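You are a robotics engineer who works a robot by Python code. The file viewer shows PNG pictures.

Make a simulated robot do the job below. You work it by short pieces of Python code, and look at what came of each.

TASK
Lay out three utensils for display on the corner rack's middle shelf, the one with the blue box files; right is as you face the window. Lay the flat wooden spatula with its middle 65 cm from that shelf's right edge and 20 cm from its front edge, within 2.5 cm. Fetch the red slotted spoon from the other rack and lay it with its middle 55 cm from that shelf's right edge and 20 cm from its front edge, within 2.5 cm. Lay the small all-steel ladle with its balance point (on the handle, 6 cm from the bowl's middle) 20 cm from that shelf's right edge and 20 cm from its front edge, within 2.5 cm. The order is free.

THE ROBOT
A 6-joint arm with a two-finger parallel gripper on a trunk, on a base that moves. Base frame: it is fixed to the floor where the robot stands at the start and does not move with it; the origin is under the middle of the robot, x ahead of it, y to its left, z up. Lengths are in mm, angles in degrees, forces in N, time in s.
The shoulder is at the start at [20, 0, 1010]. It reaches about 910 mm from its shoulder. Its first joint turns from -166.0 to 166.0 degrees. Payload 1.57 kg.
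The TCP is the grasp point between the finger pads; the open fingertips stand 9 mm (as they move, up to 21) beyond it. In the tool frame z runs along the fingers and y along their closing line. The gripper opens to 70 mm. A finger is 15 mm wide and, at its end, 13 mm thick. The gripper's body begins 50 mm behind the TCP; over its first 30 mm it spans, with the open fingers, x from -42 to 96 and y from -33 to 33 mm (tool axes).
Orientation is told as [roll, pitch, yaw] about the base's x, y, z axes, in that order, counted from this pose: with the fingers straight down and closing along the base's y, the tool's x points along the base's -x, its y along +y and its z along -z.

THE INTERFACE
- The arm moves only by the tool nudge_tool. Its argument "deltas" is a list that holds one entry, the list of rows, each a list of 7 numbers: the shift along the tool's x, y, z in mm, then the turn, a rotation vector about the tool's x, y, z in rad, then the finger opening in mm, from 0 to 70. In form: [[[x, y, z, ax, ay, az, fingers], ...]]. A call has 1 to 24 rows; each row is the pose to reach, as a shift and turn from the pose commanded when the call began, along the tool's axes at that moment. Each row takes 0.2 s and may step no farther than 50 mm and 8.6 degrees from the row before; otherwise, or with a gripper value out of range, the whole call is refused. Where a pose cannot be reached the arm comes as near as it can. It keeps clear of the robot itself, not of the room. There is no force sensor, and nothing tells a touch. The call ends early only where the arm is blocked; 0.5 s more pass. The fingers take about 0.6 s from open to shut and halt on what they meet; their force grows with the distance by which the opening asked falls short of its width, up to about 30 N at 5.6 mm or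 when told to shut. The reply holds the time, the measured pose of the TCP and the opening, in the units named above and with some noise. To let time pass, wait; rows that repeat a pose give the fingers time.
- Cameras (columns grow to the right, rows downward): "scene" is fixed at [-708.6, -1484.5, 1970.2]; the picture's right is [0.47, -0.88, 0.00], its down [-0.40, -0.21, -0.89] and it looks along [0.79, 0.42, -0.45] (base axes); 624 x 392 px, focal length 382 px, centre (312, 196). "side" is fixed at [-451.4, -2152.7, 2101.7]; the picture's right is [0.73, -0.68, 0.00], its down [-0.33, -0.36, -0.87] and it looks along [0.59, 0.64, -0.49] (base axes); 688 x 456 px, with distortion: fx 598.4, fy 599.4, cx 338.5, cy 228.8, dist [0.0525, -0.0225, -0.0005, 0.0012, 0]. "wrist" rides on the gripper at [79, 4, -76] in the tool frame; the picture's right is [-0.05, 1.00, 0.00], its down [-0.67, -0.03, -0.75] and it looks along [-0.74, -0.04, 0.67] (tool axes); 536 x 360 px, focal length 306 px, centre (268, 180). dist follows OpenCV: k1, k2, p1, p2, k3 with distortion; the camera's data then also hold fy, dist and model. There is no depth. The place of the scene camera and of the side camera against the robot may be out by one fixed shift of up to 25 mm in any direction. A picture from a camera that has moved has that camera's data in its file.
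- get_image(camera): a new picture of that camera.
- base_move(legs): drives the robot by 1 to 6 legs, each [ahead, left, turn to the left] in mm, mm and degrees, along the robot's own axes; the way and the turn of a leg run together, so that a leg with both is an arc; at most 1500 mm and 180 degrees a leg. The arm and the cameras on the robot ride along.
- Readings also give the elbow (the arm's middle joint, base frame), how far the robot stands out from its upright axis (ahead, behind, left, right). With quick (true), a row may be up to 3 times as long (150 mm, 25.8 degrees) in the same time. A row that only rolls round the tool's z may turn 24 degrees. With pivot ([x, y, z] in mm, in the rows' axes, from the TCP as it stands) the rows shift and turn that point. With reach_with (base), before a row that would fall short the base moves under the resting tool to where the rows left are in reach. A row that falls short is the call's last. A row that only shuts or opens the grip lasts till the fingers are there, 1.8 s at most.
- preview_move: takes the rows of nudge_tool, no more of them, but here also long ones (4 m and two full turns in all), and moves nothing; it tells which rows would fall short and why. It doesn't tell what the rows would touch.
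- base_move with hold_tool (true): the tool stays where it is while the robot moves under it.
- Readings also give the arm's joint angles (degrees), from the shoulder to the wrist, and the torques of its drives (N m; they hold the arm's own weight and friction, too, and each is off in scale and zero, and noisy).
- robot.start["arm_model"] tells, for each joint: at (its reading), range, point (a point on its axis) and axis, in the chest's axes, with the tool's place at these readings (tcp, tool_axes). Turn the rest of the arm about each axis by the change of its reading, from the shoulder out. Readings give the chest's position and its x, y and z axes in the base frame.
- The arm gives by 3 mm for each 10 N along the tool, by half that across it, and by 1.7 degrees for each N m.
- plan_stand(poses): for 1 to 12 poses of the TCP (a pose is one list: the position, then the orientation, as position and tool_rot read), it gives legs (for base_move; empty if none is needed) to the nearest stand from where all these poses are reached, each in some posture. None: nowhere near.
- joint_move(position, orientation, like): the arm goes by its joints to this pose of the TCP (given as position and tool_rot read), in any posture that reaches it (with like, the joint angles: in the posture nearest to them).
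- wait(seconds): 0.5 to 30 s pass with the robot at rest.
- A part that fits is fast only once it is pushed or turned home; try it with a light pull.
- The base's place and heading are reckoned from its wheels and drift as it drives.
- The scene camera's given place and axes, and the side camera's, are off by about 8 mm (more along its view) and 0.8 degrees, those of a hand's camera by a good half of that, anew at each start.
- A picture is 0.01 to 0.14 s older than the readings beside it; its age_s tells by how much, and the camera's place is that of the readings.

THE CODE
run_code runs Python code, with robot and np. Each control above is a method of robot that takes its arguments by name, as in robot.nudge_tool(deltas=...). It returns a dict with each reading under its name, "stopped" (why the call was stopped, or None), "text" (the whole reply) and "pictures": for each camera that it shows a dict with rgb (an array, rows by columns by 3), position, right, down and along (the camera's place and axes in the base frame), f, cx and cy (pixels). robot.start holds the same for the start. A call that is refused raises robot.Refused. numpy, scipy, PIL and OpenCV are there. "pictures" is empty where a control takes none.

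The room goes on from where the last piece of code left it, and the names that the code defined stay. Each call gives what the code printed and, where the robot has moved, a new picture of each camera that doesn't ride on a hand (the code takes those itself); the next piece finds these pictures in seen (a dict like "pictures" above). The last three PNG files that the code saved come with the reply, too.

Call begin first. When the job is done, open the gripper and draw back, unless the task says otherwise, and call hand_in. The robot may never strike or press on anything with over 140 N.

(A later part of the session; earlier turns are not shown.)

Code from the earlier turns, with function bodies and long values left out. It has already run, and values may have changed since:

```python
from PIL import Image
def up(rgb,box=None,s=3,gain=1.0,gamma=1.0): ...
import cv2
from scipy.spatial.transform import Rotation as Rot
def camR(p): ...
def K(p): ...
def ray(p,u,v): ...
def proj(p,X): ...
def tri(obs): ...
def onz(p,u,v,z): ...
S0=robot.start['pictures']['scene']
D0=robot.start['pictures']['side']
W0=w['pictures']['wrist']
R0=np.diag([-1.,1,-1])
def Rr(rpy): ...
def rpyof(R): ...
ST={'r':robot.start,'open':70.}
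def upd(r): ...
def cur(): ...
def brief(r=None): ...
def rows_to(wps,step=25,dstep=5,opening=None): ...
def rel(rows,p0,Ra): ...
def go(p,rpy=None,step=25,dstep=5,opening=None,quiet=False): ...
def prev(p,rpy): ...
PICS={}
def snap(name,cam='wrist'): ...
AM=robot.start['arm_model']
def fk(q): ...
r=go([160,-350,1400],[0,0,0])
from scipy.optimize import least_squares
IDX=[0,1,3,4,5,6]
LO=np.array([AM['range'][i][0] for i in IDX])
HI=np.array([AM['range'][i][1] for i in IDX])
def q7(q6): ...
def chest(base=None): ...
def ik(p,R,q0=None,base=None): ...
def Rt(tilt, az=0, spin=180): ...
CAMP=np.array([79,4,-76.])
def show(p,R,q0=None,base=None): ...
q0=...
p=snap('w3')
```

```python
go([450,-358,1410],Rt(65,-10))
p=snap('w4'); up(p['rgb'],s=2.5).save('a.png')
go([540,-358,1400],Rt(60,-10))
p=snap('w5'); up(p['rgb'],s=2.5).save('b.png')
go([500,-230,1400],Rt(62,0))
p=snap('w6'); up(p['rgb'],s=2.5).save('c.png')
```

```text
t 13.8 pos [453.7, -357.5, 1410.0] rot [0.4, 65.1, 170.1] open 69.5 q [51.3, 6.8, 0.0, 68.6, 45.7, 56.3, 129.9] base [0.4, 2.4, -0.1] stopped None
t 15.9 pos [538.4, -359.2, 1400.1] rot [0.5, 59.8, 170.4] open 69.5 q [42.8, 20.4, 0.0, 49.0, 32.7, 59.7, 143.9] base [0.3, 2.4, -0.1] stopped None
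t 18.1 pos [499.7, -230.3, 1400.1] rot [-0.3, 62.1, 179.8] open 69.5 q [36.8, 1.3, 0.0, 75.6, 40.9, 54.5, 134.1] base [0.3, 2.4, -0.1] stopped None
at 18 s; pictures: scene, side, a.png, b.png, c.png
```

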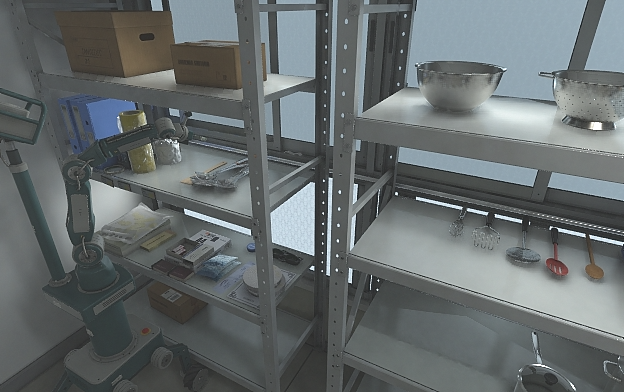

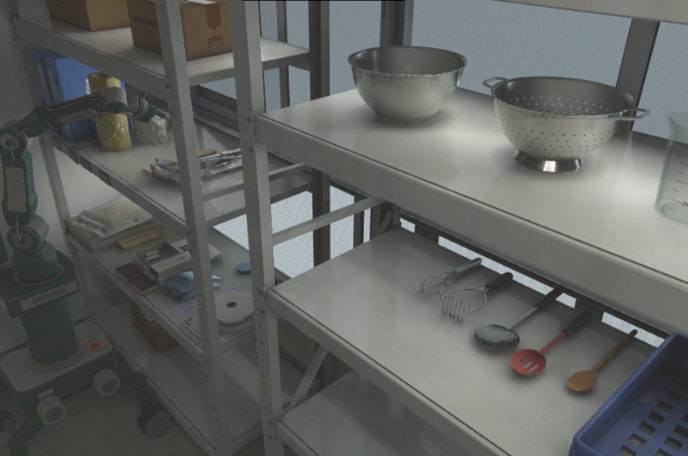

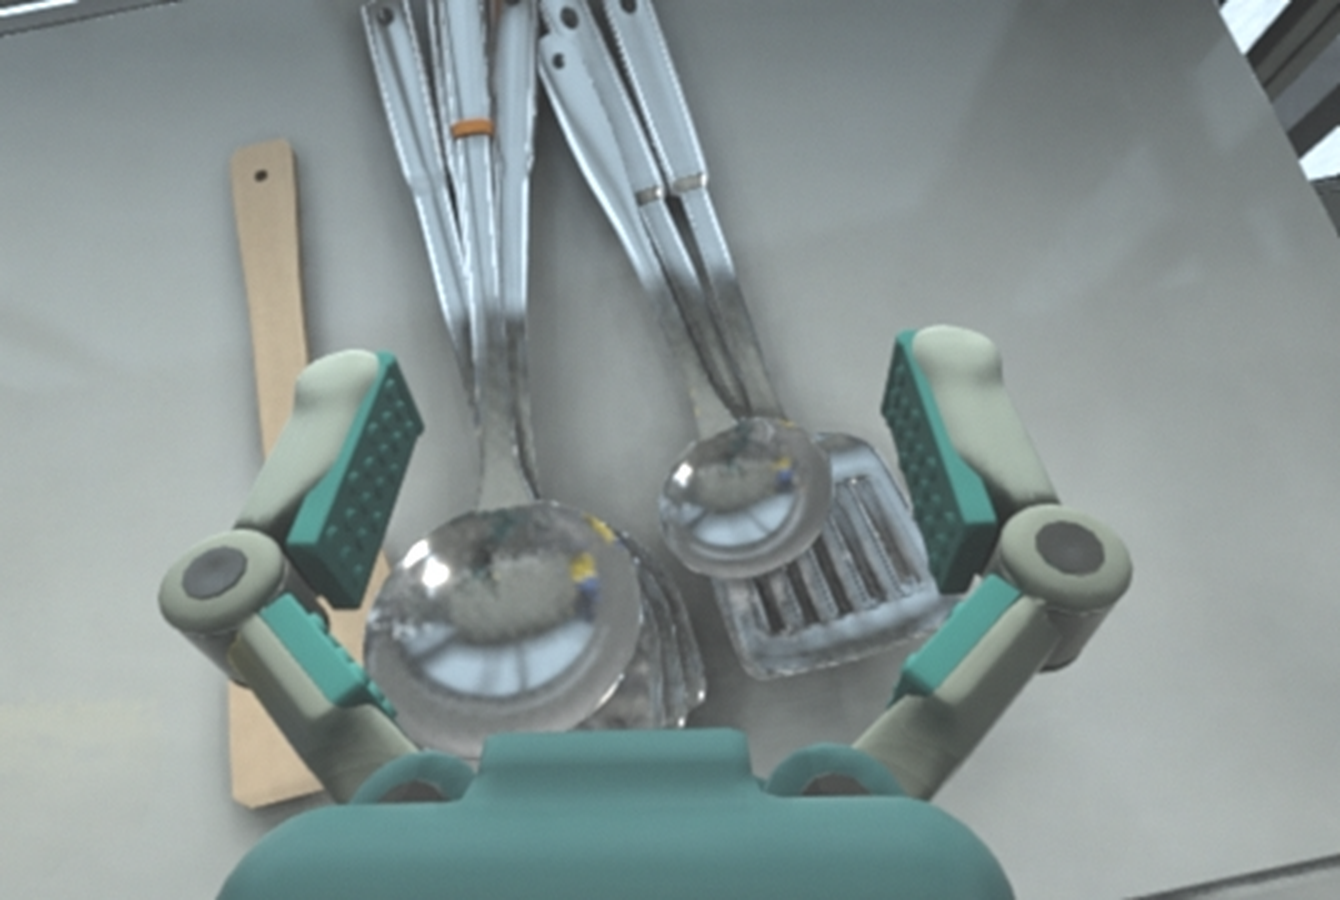

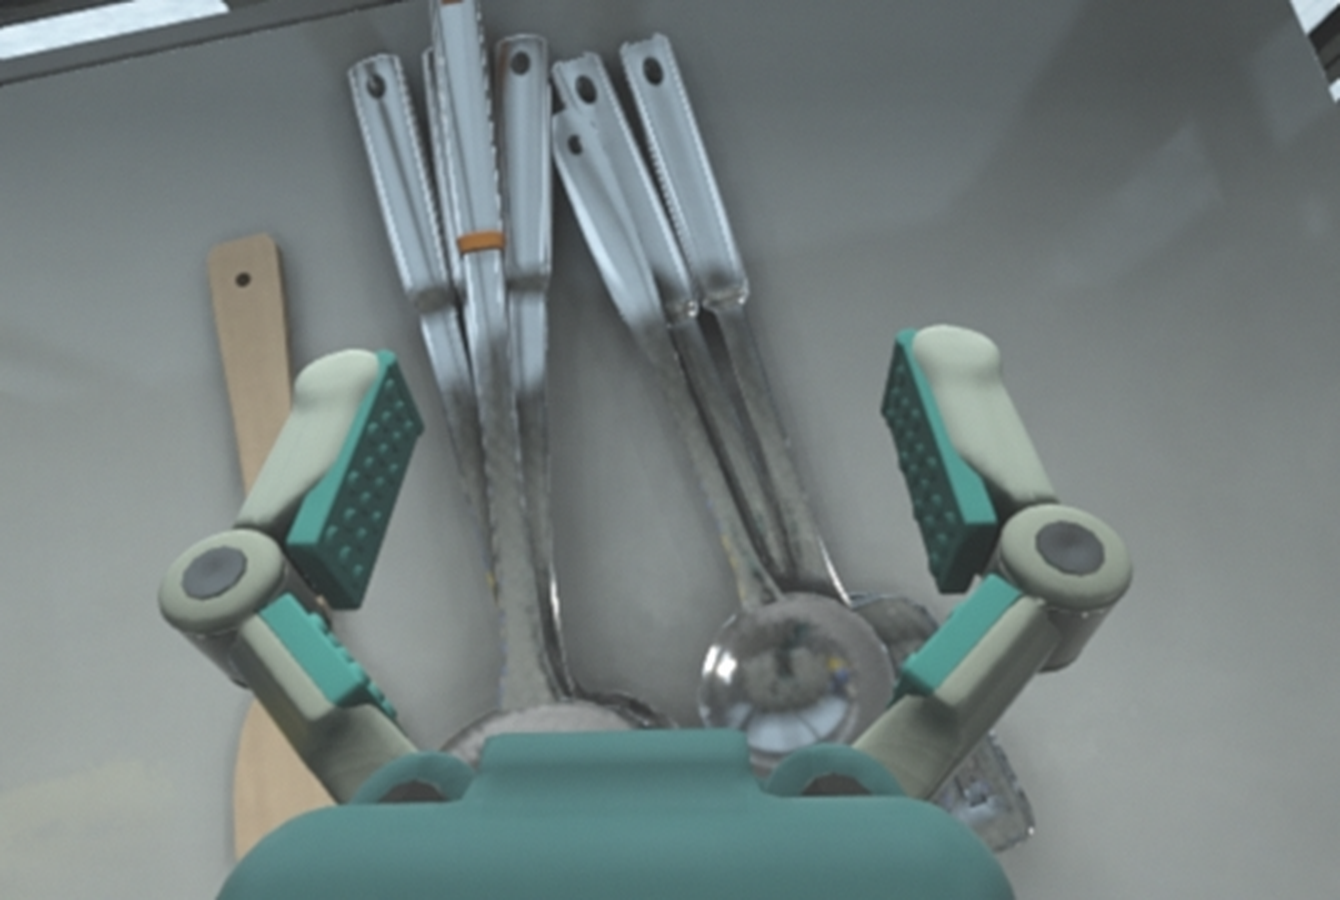

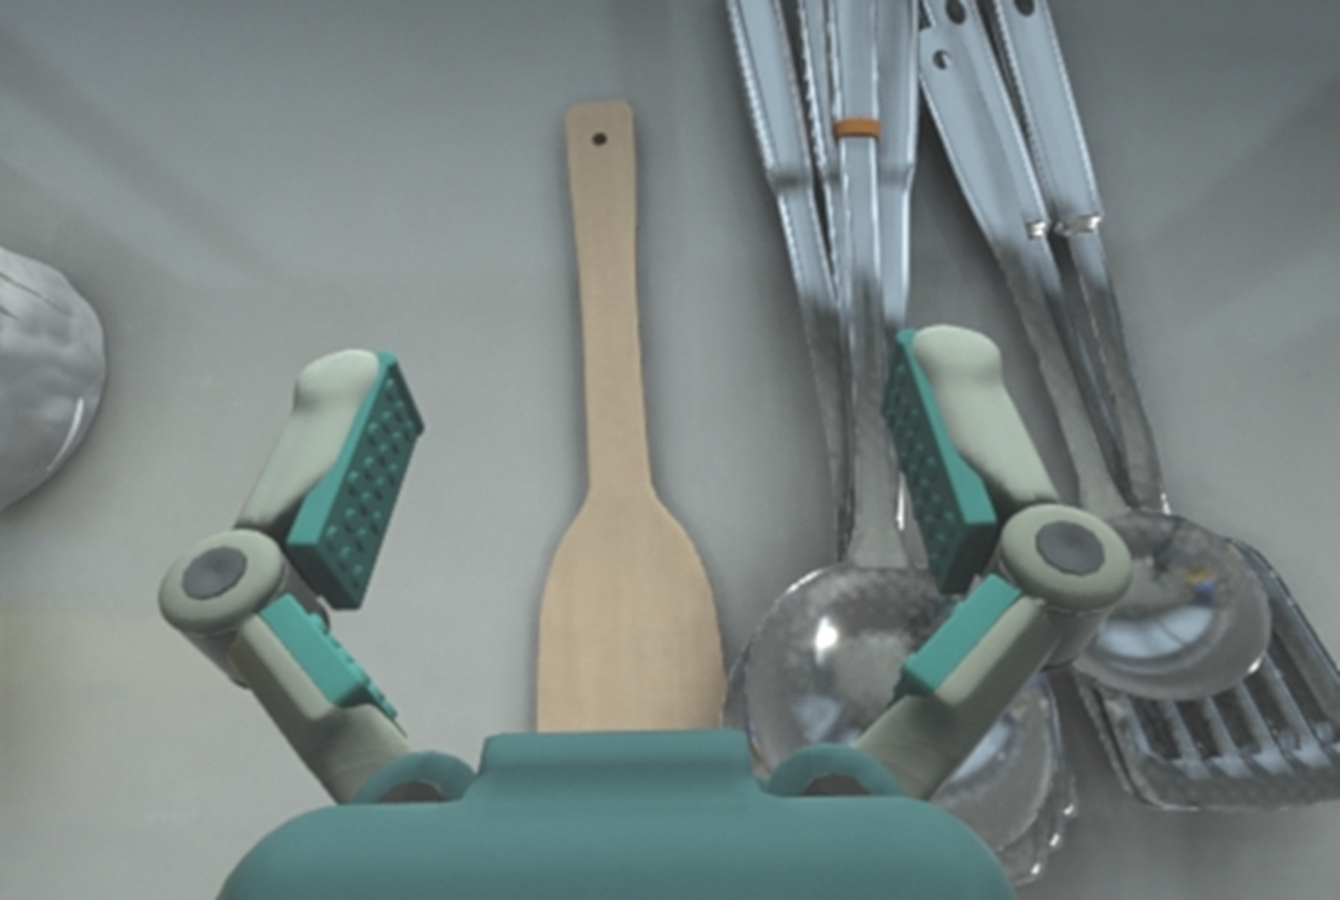

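```python
go([420,-230,1410],Rt(68,0))
p=snap('w7'); up(p['rgb'],s=2.5).save('a.png')
go([400,-120,1410],Rt(66,-5))
p=snap('w8'); up(p['rgb'],s=2.5).save('b.png')
show([400,-520,1400],Rt(55,-25))
show([380,-540,1400],Rt(55,-25))
go([390,-350,1410],Rt(60,-15))
go([380,-530,1400],Rt(55,-25))
p=snap('w9'); up(p['rgb'],s=2.5).save('c.png')
```

```text
t 19.4 pos [419.1, -231.3, 1408.8] rot [0.1, 67.8, -179.8] open 69.5 q [46.2, -9.6, 0.0, 88.1, 53.5, 56.5, 121.7] base [0.2, 2.4, -0.1] stopped None
t 21.0 pos [397.9, -118.1, 1411.5] rot [-0.3, 66.4, 174.7] open 69.5 q [27.0, -23.0, 0.0, 97.7, 29.4, 44.4, 149.1] base [0.3, 2.4, -0.1] stopped None
p [ 400. -520. 1400.] err 0.0 q [ 62.4  31.7   0.   28.6  31.2  73.7 146.7] elbow [ 122.8 -195.1 1299.2] wrist [ 258.1 -453.8 1509.6] cam [ 383.  -516.5 1508.3]
p [ 380. -540. 1400.] err 0.0 q [ 65.4  37.5   0.   18.   32.7  79.1 147.1] elbow [ 124.2 -225.6 1275.2] wrist [ 238.1 -473.8 1509.6] cam [ 363.  -536.5 1508.3]
t 24.0 pos [393.0, -351.7, 1410.2] rot [0.1, 59.8, 165.0] open 69.5 q [55.6, 0.5, 0.0, 73.4, 40.2, 60.5, 134.1] base [0.3, 2.5, -0.1] stopped None
t 26.2 pos [379.8, -528.2, 1399.1] rot [-0.4, 55.1, 154.6] open 69.5 q [64.8, 29.9, 0.0, 31.4, 33.3, 73.8, 144.3] base [0.3, 2.4, -0.1] stopped None
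at 26 s; pictures: scene, side, a.png, b.png, c.png
```

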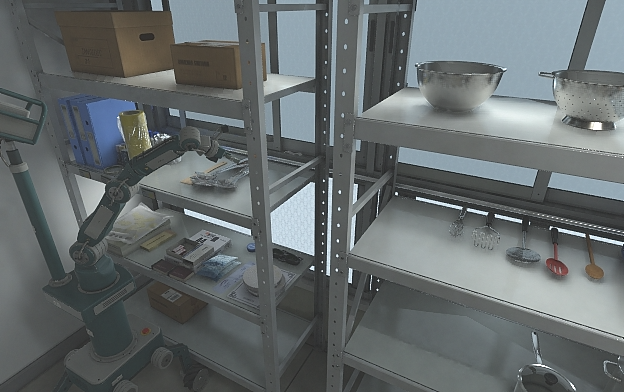

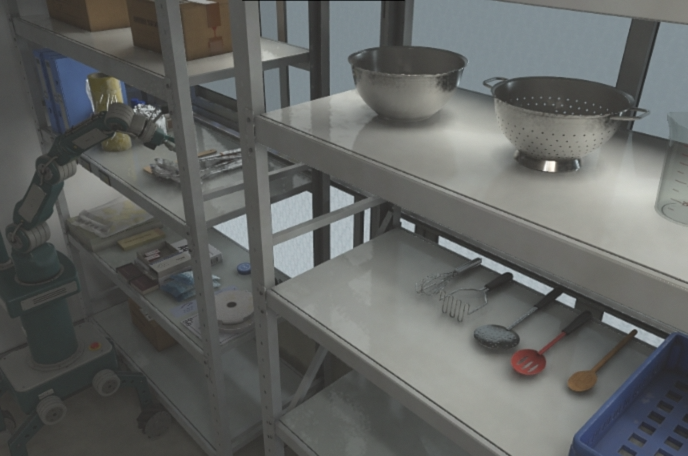

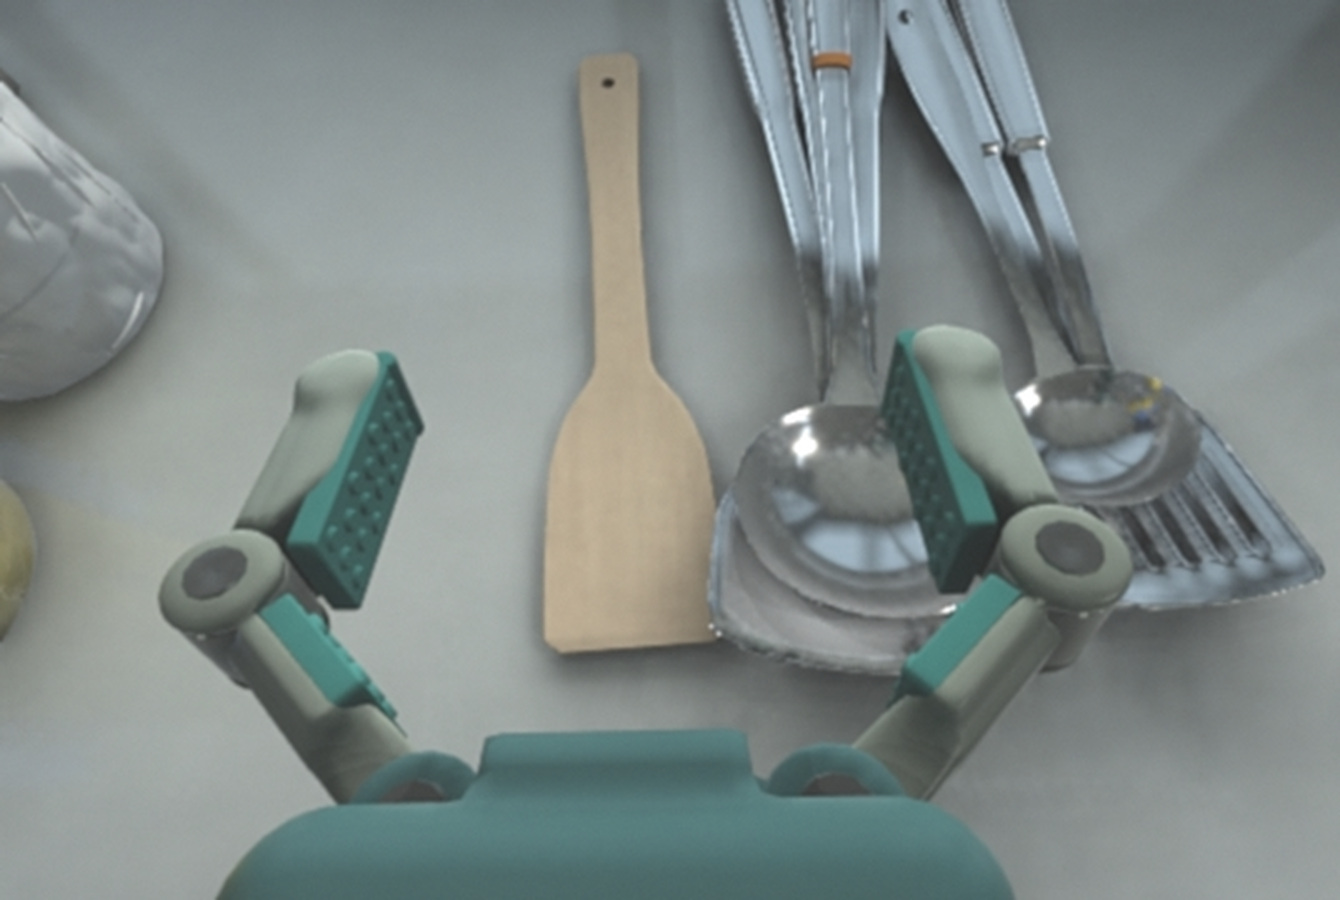

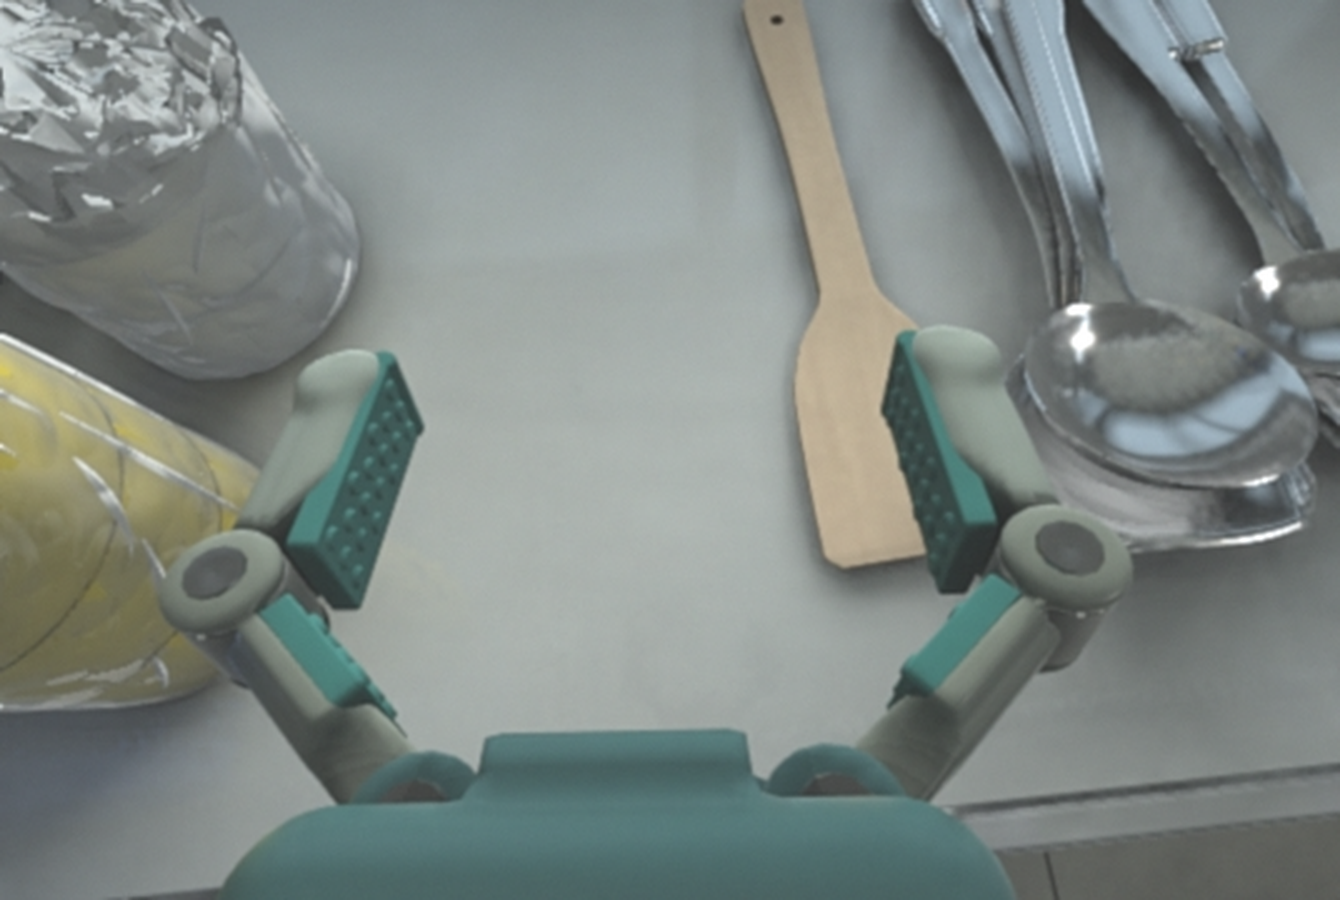

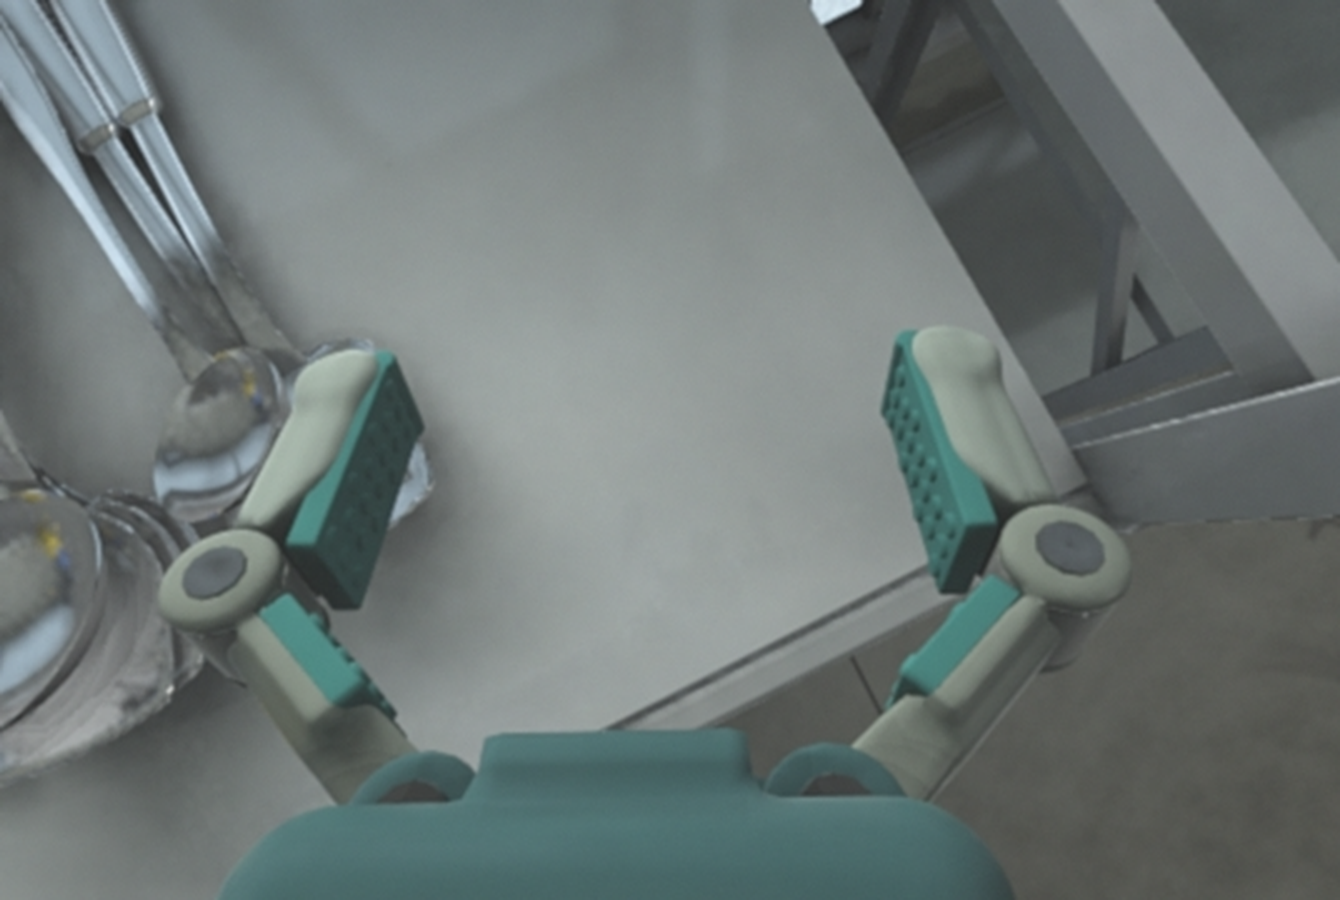

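```python
PICS['w0']=W0; W0['st']={k:v for k,v in robot.start.items() if k not in('pictures','text')}
s=2.5
OB={'sp_hole':{'w4':(261,175),'w5':(243,279),'w6':(599,139),'w7':(608,83),'w8':(777,19)},
'ld_hole':{'w4':(558,61),'w5':(575,146),'w6':(941,59),'w7':(905,17)},
't1_hole':{'w4':(570,16),'w5':(586,89),'w6':(955,11)},
'orange':{'w4':(473,128),'w5':(481,242),'w6':(857,127),'w7':(832,61)},
'sp_tipL':{'w0':(977*1.25,626*1.25),'w2':(14,59),'w4':(250,807),'w7':(560,654),'w8':(842,569)},
'ring2':{'w4':(689,185),'w5':(727,300),'w6':(1080,226),'w7':(1027,147),'w8':(1207,48),'w9':(137,113)},
'ring1':{'w4':(650,195),'w5':(682,314),'w9':(97,139)},
}
LN={'front':{'w0':[(100*1.25,546*1.25),(1000*1.25,523*1.25)],'w1':[(1140,378),(190,406)],'w2':[(0,395),(870,0)],'w3':[(0,862),(1340,337)],'w4':[(1130,900),(1340,857)],'w8':[(950,809),(1340,768)],'w9':[(610,728),(925,569)]},
'right':{'w4':[(1219,0),(1340,237)],'w5':[(1289,0),(1335,103)],'w9':[(812,10),(1060,430)],'w1':[(160,580),(10,435)],'w3':[(1313,0),(1340,48)]}}
for k,o in OB.items(): print(k,*tri([(PICS[n],u/s,v/s) for n,(u,v) in o.items()]))
for n,p in PICS.items():
    R=Rr(p['st']['tool_rot']); print(n,R.T@(p['position']-np.array(p['st']['position'])),np.round(camR(p)@R,3).tolist())
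```

```text
sp_hole [ 686.  -195.1 1211.2] [0.9, 0.2, 1.4, 0.4, 1.3]
ld_hole [ 712.6 -345.6 1217.1] [0.7, 0.6, 0.6, 0.4]
t1_hole [ 740.3 -355.3 1214.6] [1.3, 0.7, 0.7]
orange [ 668.6 -302.7 1233.7] [1.0, 0.8, 0.8, 0.4]
sp_tipL [ 405.9 -179.  1209.1] [0.3, 2.2, 1.1, 1.1, 2.1]
ring2 [ 630.2 -393.6 1215.8] [0.4, 0.1, 0.8, 0.8, 1.4, 1.8]
ring1 [ 627.5 -374.8 1218.6] [0.4, 0.5, 0.1]
w1 [ 78.5   4.  -77.8] [[-0.051, 0.999, -0.0], [-0.665, -0.034, -0.746], [-0.745, -0.038, 0.666]]
w2 [ 80.4   5.1 -75.8] [[-0.053, 0.999, 0.001], [-0.665, -0.035, -0.746], [-0.745, -0.04, 0.666]]
w3 [ 80.6   3.6 -76.6] [[-0.053, 0.999, 0.001], [-0.667, -0.035, -0.745], [-0.744, -0.041, 0.667]]
w4 [ 79.4   4.8 -76.9] [[-0.052, 0.999, 0.002], [-0.665, -0.033, -0.746], [-0.745, -0.04, 0.666]]
w5 [ 79.9   4.  -76.1] [[-0.053, 0.999, 0.0], [-0.667, -0.035, -0.744], [-0.743, -0.04, 0.668]]
w6 [ 79.4   4.4 -76.7] [[-0.054, 0.999, 0.0], [-0.665, -0.035, -0.746], [-0.745, -0.04, 0.666]]
w7 [ 80.    4.6 -76.7] [[-0.054, 0.999, 0.001], [-0.668, -0.035, -0.743], [-0.742, -0.041, 0.669]]
w8 [ 79.8   5.5 -76.1] [[-0.052, 0.999, -0.001], [-0.667, -0.036, -0.744], [-0.743, -0.038, 0.668]]
w9 [ 80.8   4.8 -76.4] [[-0.053, 0.999, -0.0], [-0.667, -0.035, -0.744], [-0.743, -0.039, 0.668]]
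w0 [ 78.7   5.  -78. ] [[-0.055, 0.998, -0.001], [-0.667, -0.037, -0.744], [-0.743, -0.041, 0.668]]
at 26 s; pictures: none, as the robot has not moved
```

```python
CAL={'t':np.zeros(3),'r':np.zeros(3)}
def corr(p,t=None,r=None,dp=np.zeros(3),dr=np.zeros(3)):
    t=CAL['t'] if t is None else t; r=CAL['r'] if r is None else r
    Rc=camR(p); q=dict(p); q['position']=p['position']+Rc.T@t+dp
    R2=Rot.from_rotvec(r).as_matrix()@Rc@Rot.from_rotvec(dr).as_matrix()
    q['right'],q['down'],q['along']=R2; return q
def pproj(p,X):
    c=(np.atleast_2d(X)-p['position'])@np.array([p['right'],p['down'],p['along']]).T
    return c[:,:2]/c[:,2:]*p['f']+[p['cx'],p['cy']]
def ba(OB,LN,s=2.5):
    names=sorted({n for o in list(OB.values())+list(LN.values()) for n in o})
    keys=list(OB)
    X0=[tri([(PICS[n],u/s,v/s) for n,(u,v) in OB[k].items()])[0] for k in keys]
    x0=np.r_[np.zeros(6),[300,0,1203,-660,0,1203],np.ravel(X0),np.zeros(6*len(names))]
    def f(x):
        t,r=x[:3],x[3:6]/1000; fx,fs,fz,ry,rs,rz=x[6:12]; X=x[12:12+3*len(keys)].reshape(-1,3); D=x[12+3*len(keys):].reshape(-1,6)
        P={n:corr(PICS[n],t,r,D[i,:3],D[i,3:]/1000) for i,n in enumerate(names)}
        res=[t/3,r/0.007,(D[:,:3]/0.7).ravel(),(D[:,3:]/2).ravel(),[(fz-rz)/1.5,(fs+rs)/2]]
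        for k,Xi in zip(keys,X):
            for n,uv in OB[k].items(): res.append((pproj(P[n],Xi)[0]-np.array(uv)/s)/0.7)
        for k,(A,d) in {'front':(np.array([fx,-350,fz]),np.array([fs/1000,1,0])),'right':(np.array([500,ry,rz]),np.array([1,rs/1000,0]))}.items():
            for n,l in LN[k].items():
                nn=np.cross(A-P[n]['position'],d);nn/=np.linalg.norm(nn)
                for u,v in l: res.append([ray(P[n],u/s,v/s)[1]@nn*305/0.7])
        return np.concatenate(res)
    so=least_squares(f,x0); x=so.x; sd=np.sqrt(np.diag(np.linalg.inv(so.jac.T@so.jac)))
    print('cost',so.cost*2,len(so.fun)-len(x),'cal',x[:6],sd[:6]);print('lines',x[6:12],sd[6:12])
    for i,k in enumerate(keys): print(k,x[12+3*i:15+3*i],sd[12+3*i:15+3*i])
    return x
x=ba(OB,LN)
CAL['t']=x[:3];CAL['r']=x[3:6]/1000
# finger check
p=corr(PICS['w7']);R=Rr(p['st']['tool_rot']);T=np.array(p['st']['position'])
for sg in(-1,1):
    print([ (pproj(p,T+R@np.array([a,sg*34.75,9]))[0]*2.5) for a in(-7.5,7.5)])
```

```text
cost 24.244118758122255 59 cal [ 1.7  0.1  2.4 -0.   0.4  1.9] [1.1 1.5 1.6 3.5 2.2 2.2]
lines [ 314.5   -0.1 1198.7 -673.3    0.6 1200. ] [1.2 2.7 2.3 1.9 3.1 2.5]
sp_hole [ 686.  -196.1 1209.4] [2.4 1.1 2.4]
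ld_hole [ 711.7 -346.4 1216.3] [2.8 1.1 2.9]
t1_hole [ 739.1 -356.  1214.1] [3.2 1.2 3.2]
orange [ 667.8 -303.8 1232.8] [2.4 1.  2.6]
sp_tipL [ 405.8 -180.2 1207.9] [1.5 0.9 2.2]
ring2 [ 631.  -394.6 1213.3] [2.1 1.  2.2]
ring1 [ 628.6 -375.6 1214. ] [2.3 1.  2.6]
[array([443.1, 424.7]), array([414.8, 352.8])]
[array([884.4, 409.2]), array([901. , 333.7])]
at 26 s; pictures: none, as the robot has not moved
```

```python
from PIL import ImageDraw
def ortho(p,z,xr,yr,res=0.7,marks=(),grid=50,raw=False,gamma=1):
    # image: up = +x, right = -y
    q=p if raw else corr(p)
    xs=np.arange(xr[1],xr[0],-res);ys=np.arange(yr[1],yr[0],-res)
    Y,X=np.meshgrid(ys,xs);P=np.stack([X.ravel(),Y.ravel(),np.full(X.size,z)],1)
    uv=(proj(q,P) if 'dist' in q else pproj(q,P))-0.5
    im=cv2.remap(p['rgb'],uv[:,0].reshape(X.shape).astype(np.float32),uv[:,1].reshape(X.shape).astype(np.float32),cv2.INTER_CUBIC)
    im=(255*(im/255.)**gamma).astype(np.uint8)
    I=Image.fromarray(im);d=ImageDraw.Draw(I,'RGBA')
    for gx in np.arange(np.ceil(xr[0]/grid)*grid,xr[1],grid):
        v=(xr[1]-gx)/res;d.line([(0,v),(I.width,v)],fill=(255,255,0,70));d.text((2,v),str(int(gx)),fill=(255,255,0,255))
    for gy in np.arange(np.ceil(yr[0]/grid)*grid,yr[1],grid):
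        u=(yr[1]-gy)/res;d.line([(u,0),(u,I.height)],fill=(255,255,0,70));d.text((u+2,2),str(int(gy)),fill=(255,255,0,255))
    for m in marks:
        u,v=(yr[1]-m[1])/res,(xr[1]-m[0])/res;r_=(m[2] if len(m)>2 else 25)/res;d.ellipse([u-r_,v-r_,u+r_,v+r_],outline=(255,0,0,255));d.ellipse([u-2,v-2,u+2,v+2],fill=(255,0,0,255))
    return I
TG=[(508,-23),(508,-123),(508,-473)]
ortho(PICS['w8'],1203,(280,780),(-450,200),0.55,TG).save('a.png')
ortho(PICS['w4'],1220,(280,780),(-700,-100),0.5,TG).save('b.png')
ortho(PICS['w3'],1230,(280,680),(-700,-100),0.5,TG).save('c.png')
def T(d,s=2.5): return tri([(corr(PICS[n]),u/s,v/s) for n,(u,v) in d.items()])
print('turner corner R',T({'w3':(847,212),'w7':(1323,570),'w5':(1031,832),'w9':(431,487)}))
print('turner corner L',T({'w3':(662,311),'w4':(757,678),'w6':(1145,803)}))
print('ladle bowl',T({'w3':(628,146),'w4':(745,497),'w5':(797,690),'w6':(1168,604),'w7':(1105,436)}))
```

```text
turner corner R (array([ 424.2, -448.5, 1238.2]), [1.2, 1.4, 0.8, 0.2])
turner corner L (array([ 415.5, -374.1, 1232.5]), [0.7, 0.9, 0.2])
ladle bowl (array([ 477.9, -385.5, 1239.2]), [1.4, 0.8, 2.6, 2.2, 1.4])
at 26 s; pictures: a.png, b.png, c.png
```

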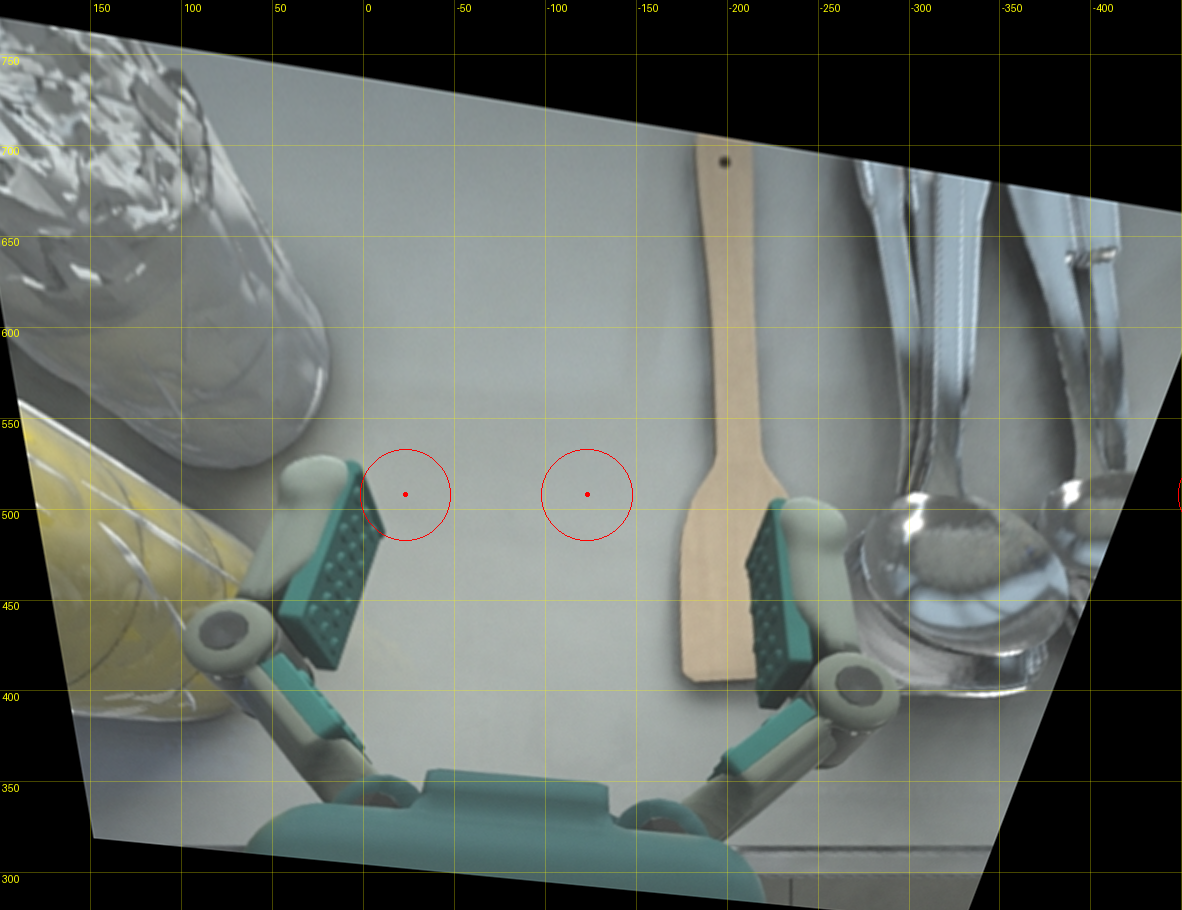

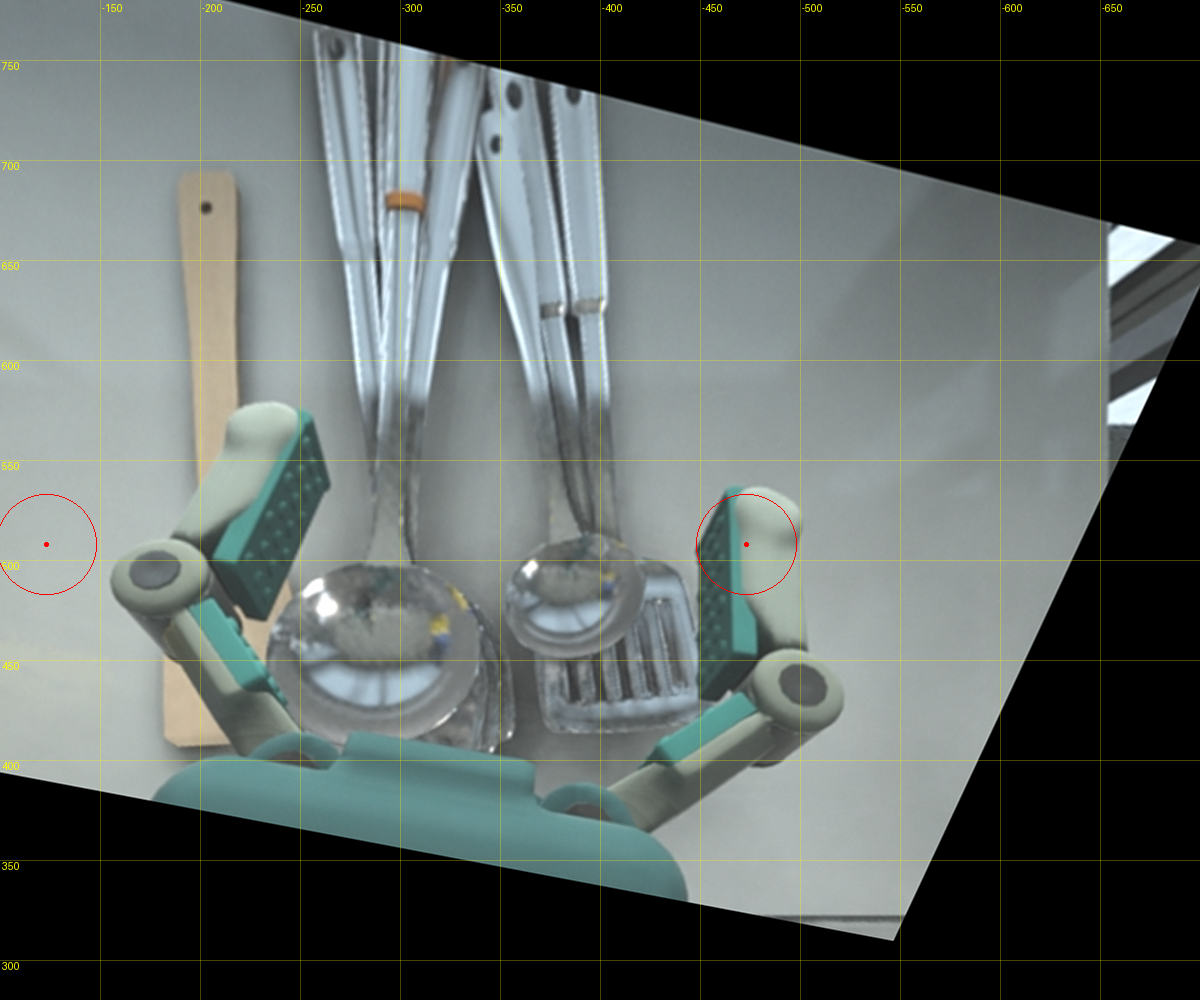

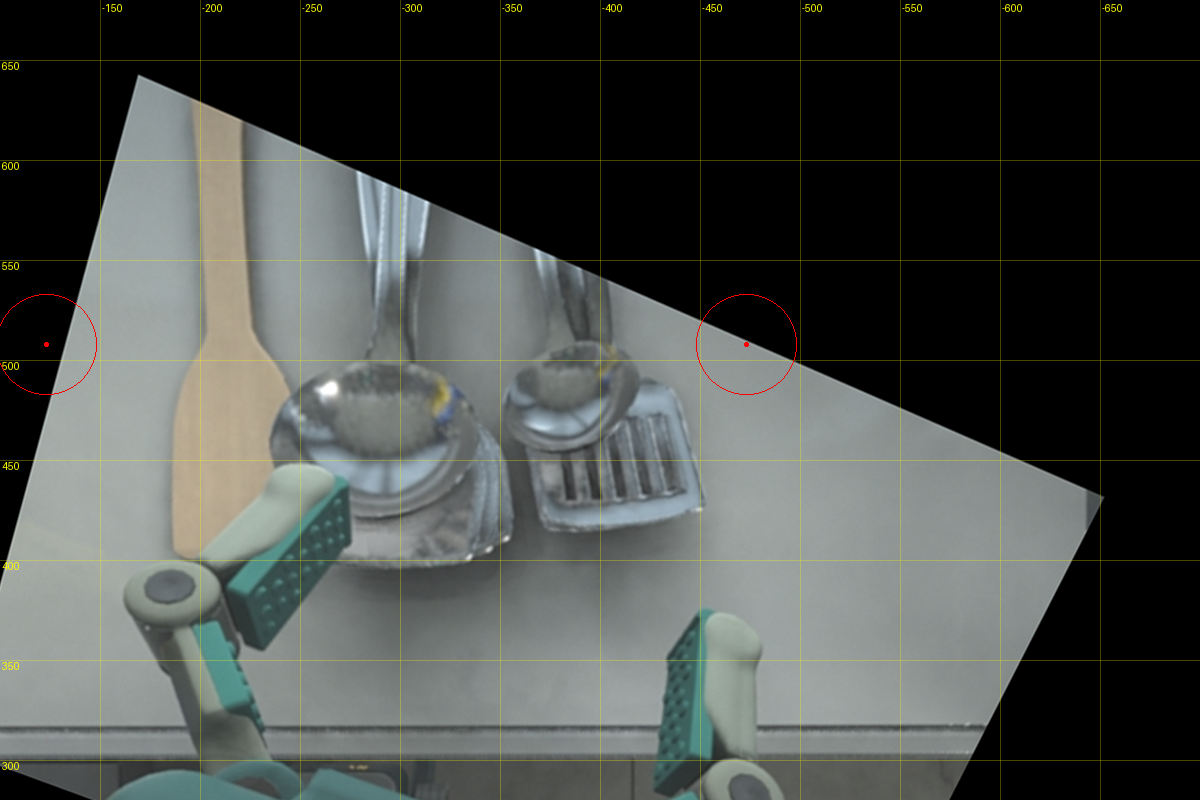

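```python
print('knee',tri([(S0,184.2,344.2),(D0,144.4,373.6),(corr(PICS['w2']),570/2.5,262/2.5)]))
go([340,-350,1410],Rt(58,-15))
show([330,-160,1410],Rt(58,-10))
go([330,-160,1410],Rt(58,-10))
r=upd(robot.base_move(legs=[[-25,0,0],[0,-250,0]]));print(r['text'])
p=snap('v1'); up(p['rgb'],s=2.5).save('a.png')
```

```text
knee (array([ 265.1, -175.4,  322.3]), [4.7, 3.1, 2.5])
t 28.3 pos [339.1, -349.4, 1411.0] rot [0.4, 58.0, 165.5] open 69.5 q [62.3, -3.6, 0.0, 77.1, 43.0, 66.4, 129.4] base [0.3, 2.4, -0.1] stopped None
p [ 330. -160. 1410.] err 0.0 q [ 41.2 -25.7   0.   95.5  30.4  60.1 145.9] elbow [ -72.8   80.7 1352.5] wrist [ 170.4 -131.8 1511.2] cam [ 307.1 -160.  1517.3]
t 30.6 pos [333.1, -217.9, 1409.2] rot [0.2, 58.2, 168.6] open 69.5 q [50.3, -19.8, 0.0, 91.6, 36.8, 62.5, 137.8] base [0.3, 2.4, -0.1] stopped None
time: 33.5
position: [308.7, -480.0, 1407.0]
tool_rot: [-0.3, 57.9, 168.3]
opening: 69.5
joint angles: [50.4, -19.7, 0.0, 91.5, 36.8, 62.6, 137.8]
joint torques: [-0.6, -7.73, -1.18, -7.79, 0.7, -0.7, 0.11]
elbow: [-61.9, -189.3, 1362.5]
robot x, y, heading: [-24.1, -254.4, -0.0]
stands out: [354.0, 351.0, 324.0, 324.0]
chest position: [-25.8, -259.3, 1008.8]
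chest axes: [[1.0, 0.0012, -0.0003], [-0.0012, 1.0, 0.0043], [0.0003, -0.0043, 1.0]]
at 33 s; pictures: scene, side, a.png
```

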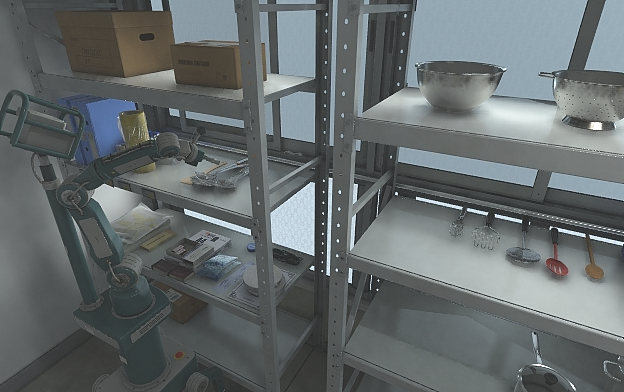

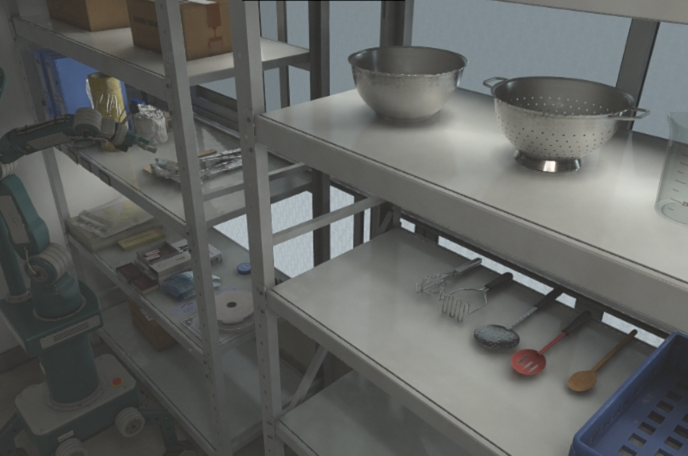

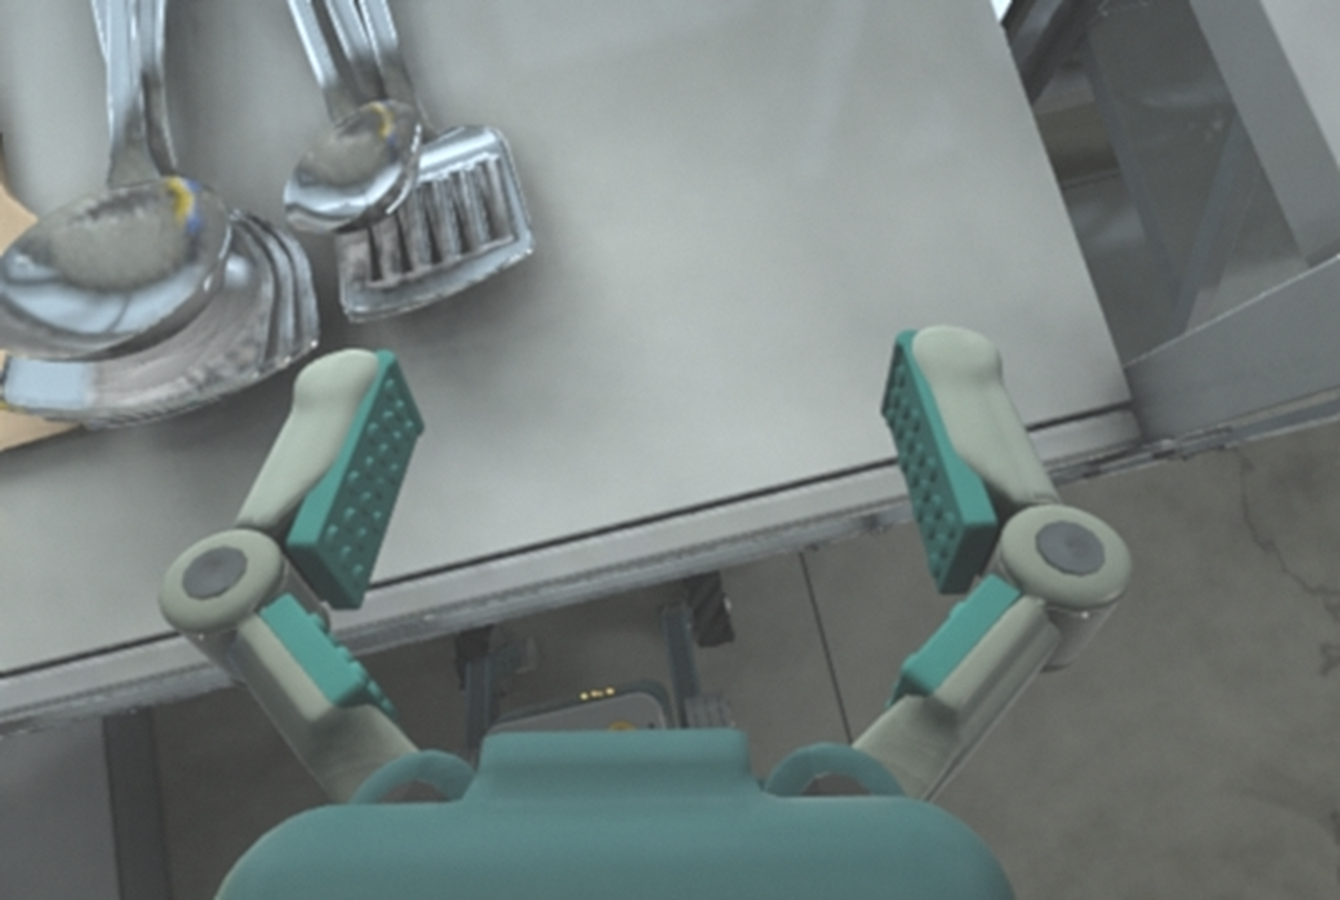

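```python
class Short(Exception): pass
def go(p,rpy=None,step=25,dstep=5,opening=None,quiet=False,tol=8):
    R=cur()[1] if rpy is None else (Rr(rpy) if np.ndim(rpy)==1 else rpy)
    rows=rows_to([(p,R)],step,dstep,opening)
    pv=robot.preview_move(deltas=[rel([rows[-1]],*cur())])
    if 'short' in pv['text'] and 'no row' not in pv['text'].lower() and ST.get('chk',True): print('PREVIEW',pv['text']); raise Short('preview')
    if opening is not None: ST['open']=opening
    while rows:
        ch,rows=rows[:24],rows[24:]
        r=upd(robot.nudge_tool(deltas=[rel(ch,*cur())]))
        if r['stopped'] or 'out of reach' in r['text'] or np.linalg.norm(cur()[0]-ch[-1][0])>tol: print('STOP',r['text']); raise Short('move')
    if not quiet: brief()
    return r
r=upd(robot.wait(seconds=1));print(r['text'])
prev([480,-390,1370],Rt(55,5))
q=show([480,-390,1370],Rt(55,5))
q=show([560,-380,1340],Rt(50,5),q)
q=show([550,-370,1315],Rt(30,0,-135),q)
q=show([550,-370,1315],Rt(30,0,-90),q)
```

```text
time: 34.5
position: [310.0, -469.2, 1409.4]
tool_rot: [0.4, 57.9, 168.8]
opening: 69.5
joint angles: [50.6, -19.6, 0.0, 91.4, 37.0, 62.6, 137.5]
joint torques: [0.3, -4.91, -1.1, -7.85, 0.54, -0.81, 0.11]
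elbow: [-60.7, -186.4, 1365.4]
robot x, y, heading: [-23.9, -253.8, 0.3]
stands out: [354.0, 351.0, 323.0, 323.0]
chest position: [-25.8, -251.2, 1009.2]
chest axes: [[1.0, 0.0012, -0.0003], [-0.0012, 1.0, -0.0027], [0.0003, 0.0027, 1.0]]
every row is in reach
p [ 480. -390. 1370.] err 0.0 q [ 25.1  -2.8   0.   81.9  30.6  54.1 142.7] elbow [  12.3 -258.2 1373.9] wrist [ 324.  -403.6 1479.6] cam [ 463.5 -395.5 1478.3]
p [ 560. -380. 1340.] err 0.0 q [ 18.9   9.8   0.   69.9  22.3  55.  151. ] elbow [  87.4 -281.5 1360.9] wrist [ 414.1 -392.7 1462.8] cam [ 552.9 -384.6 1449.4]
p [ 550. -370. 1315.] err 0.0 q [ 14.8  17.    0.   57.1   7.6  76.9 120.5] elbow [ 131.5 -285.8 1345.6] wrist [ 454.4 -370.  1480.5] cam [ 562.8 -317.  1410.2]
p [ 550. -370. 1315.] err 0.0 q [14.8 17.   0.  57.1  7.6 76.9 75.5] elbow [ 131.5 -285.8 1345.6] wrist [ 454.4 -370.  1480.5] cam [ 515.5 -291.  1382.8]
at 34 s; pictures: scene, side
```

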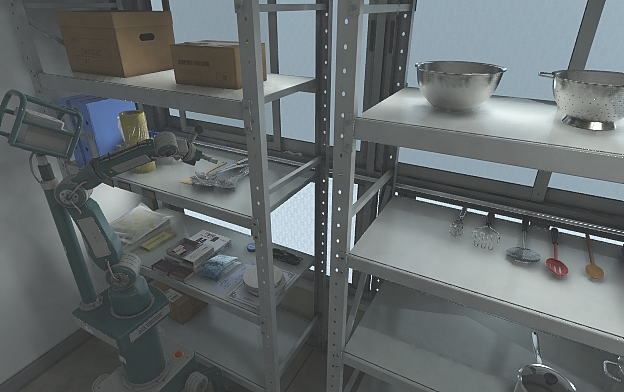

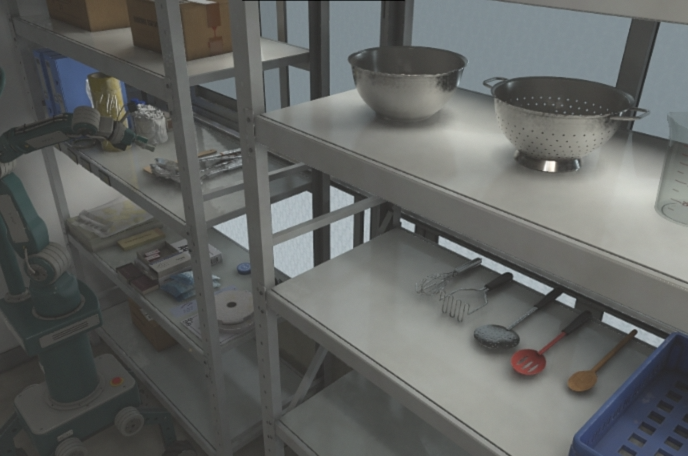

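```python
for i in range(3):
    r=upd(robot.wait(seconds=1.3));print(r['position'],r['chest axes'])
p=snap('v1')
go([480,-390,1370],Rt(55,5)); r=upd(robot.wait(seconds=1))
p=snap('v2'); up(p['rgb'],s=2.5).save('a.png')
go([570,-380,1335],Rt(55,5)); r=upd(robot.wait(seconds=1))
p=snap('v3'); up(p['rgb'],s=2.5).save('b.png')
go([560,-360,1315],Rt(30,0,-90)); r=upd(robot.wait(seconds=1))
p=snap('v4'); up(p['rgb'],s=2.5).save('c.png')
```

```text
[308.3, -474.7, 1408.7] [[1.0, 0.0012, -0.0003], [-0.0012, 1.0, -0.0003], [0.0003, 0.0003, 1.0]]
[308.3, -474.4, 1408.7] [[1.0, 0.0012, -0.0003], [-0.0012, 1.0, -0.0004], [0.0003, 0.0004, 1.0]]
[308.3, -474.5, 1408.7] [[1.0, 0.0012, -0.0003], [-0.0012, 1.0, -0.0004], [0.0003, 0.0004, 1.0]]
t 41.2 pos [476.8, -387.2, 1371.0] rot [0.0, 54.7, -174.8] open 69.5 q [24.1, -3.6, 0.0, 82.2, 29.5, 54.1, 143.8] base [-25.6, -253.3, 0.1] stopped None
t 43.7 pos [573.2, -381.2, 1333.2] rot [-0.3, 55.1, -175.6] open 69.5 q [18.4, 8.8, 0.0, 74.2, 26.0, 47.2, 148.2] base [-25.5, -253.3, 0.1] stopped None
t 48.7 pos [560.7, -360.7, 1316.0] rot [29.8, -0.1, -89.9] open 69.5 q [12.7, 18.4, 0.0, 54.5, 6.4, 77.9, 77.6] base [-25.6, -253.3, 0.1] stopped None
at 50 s; pictures: scene, side, a.png, b.png, c.png
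```

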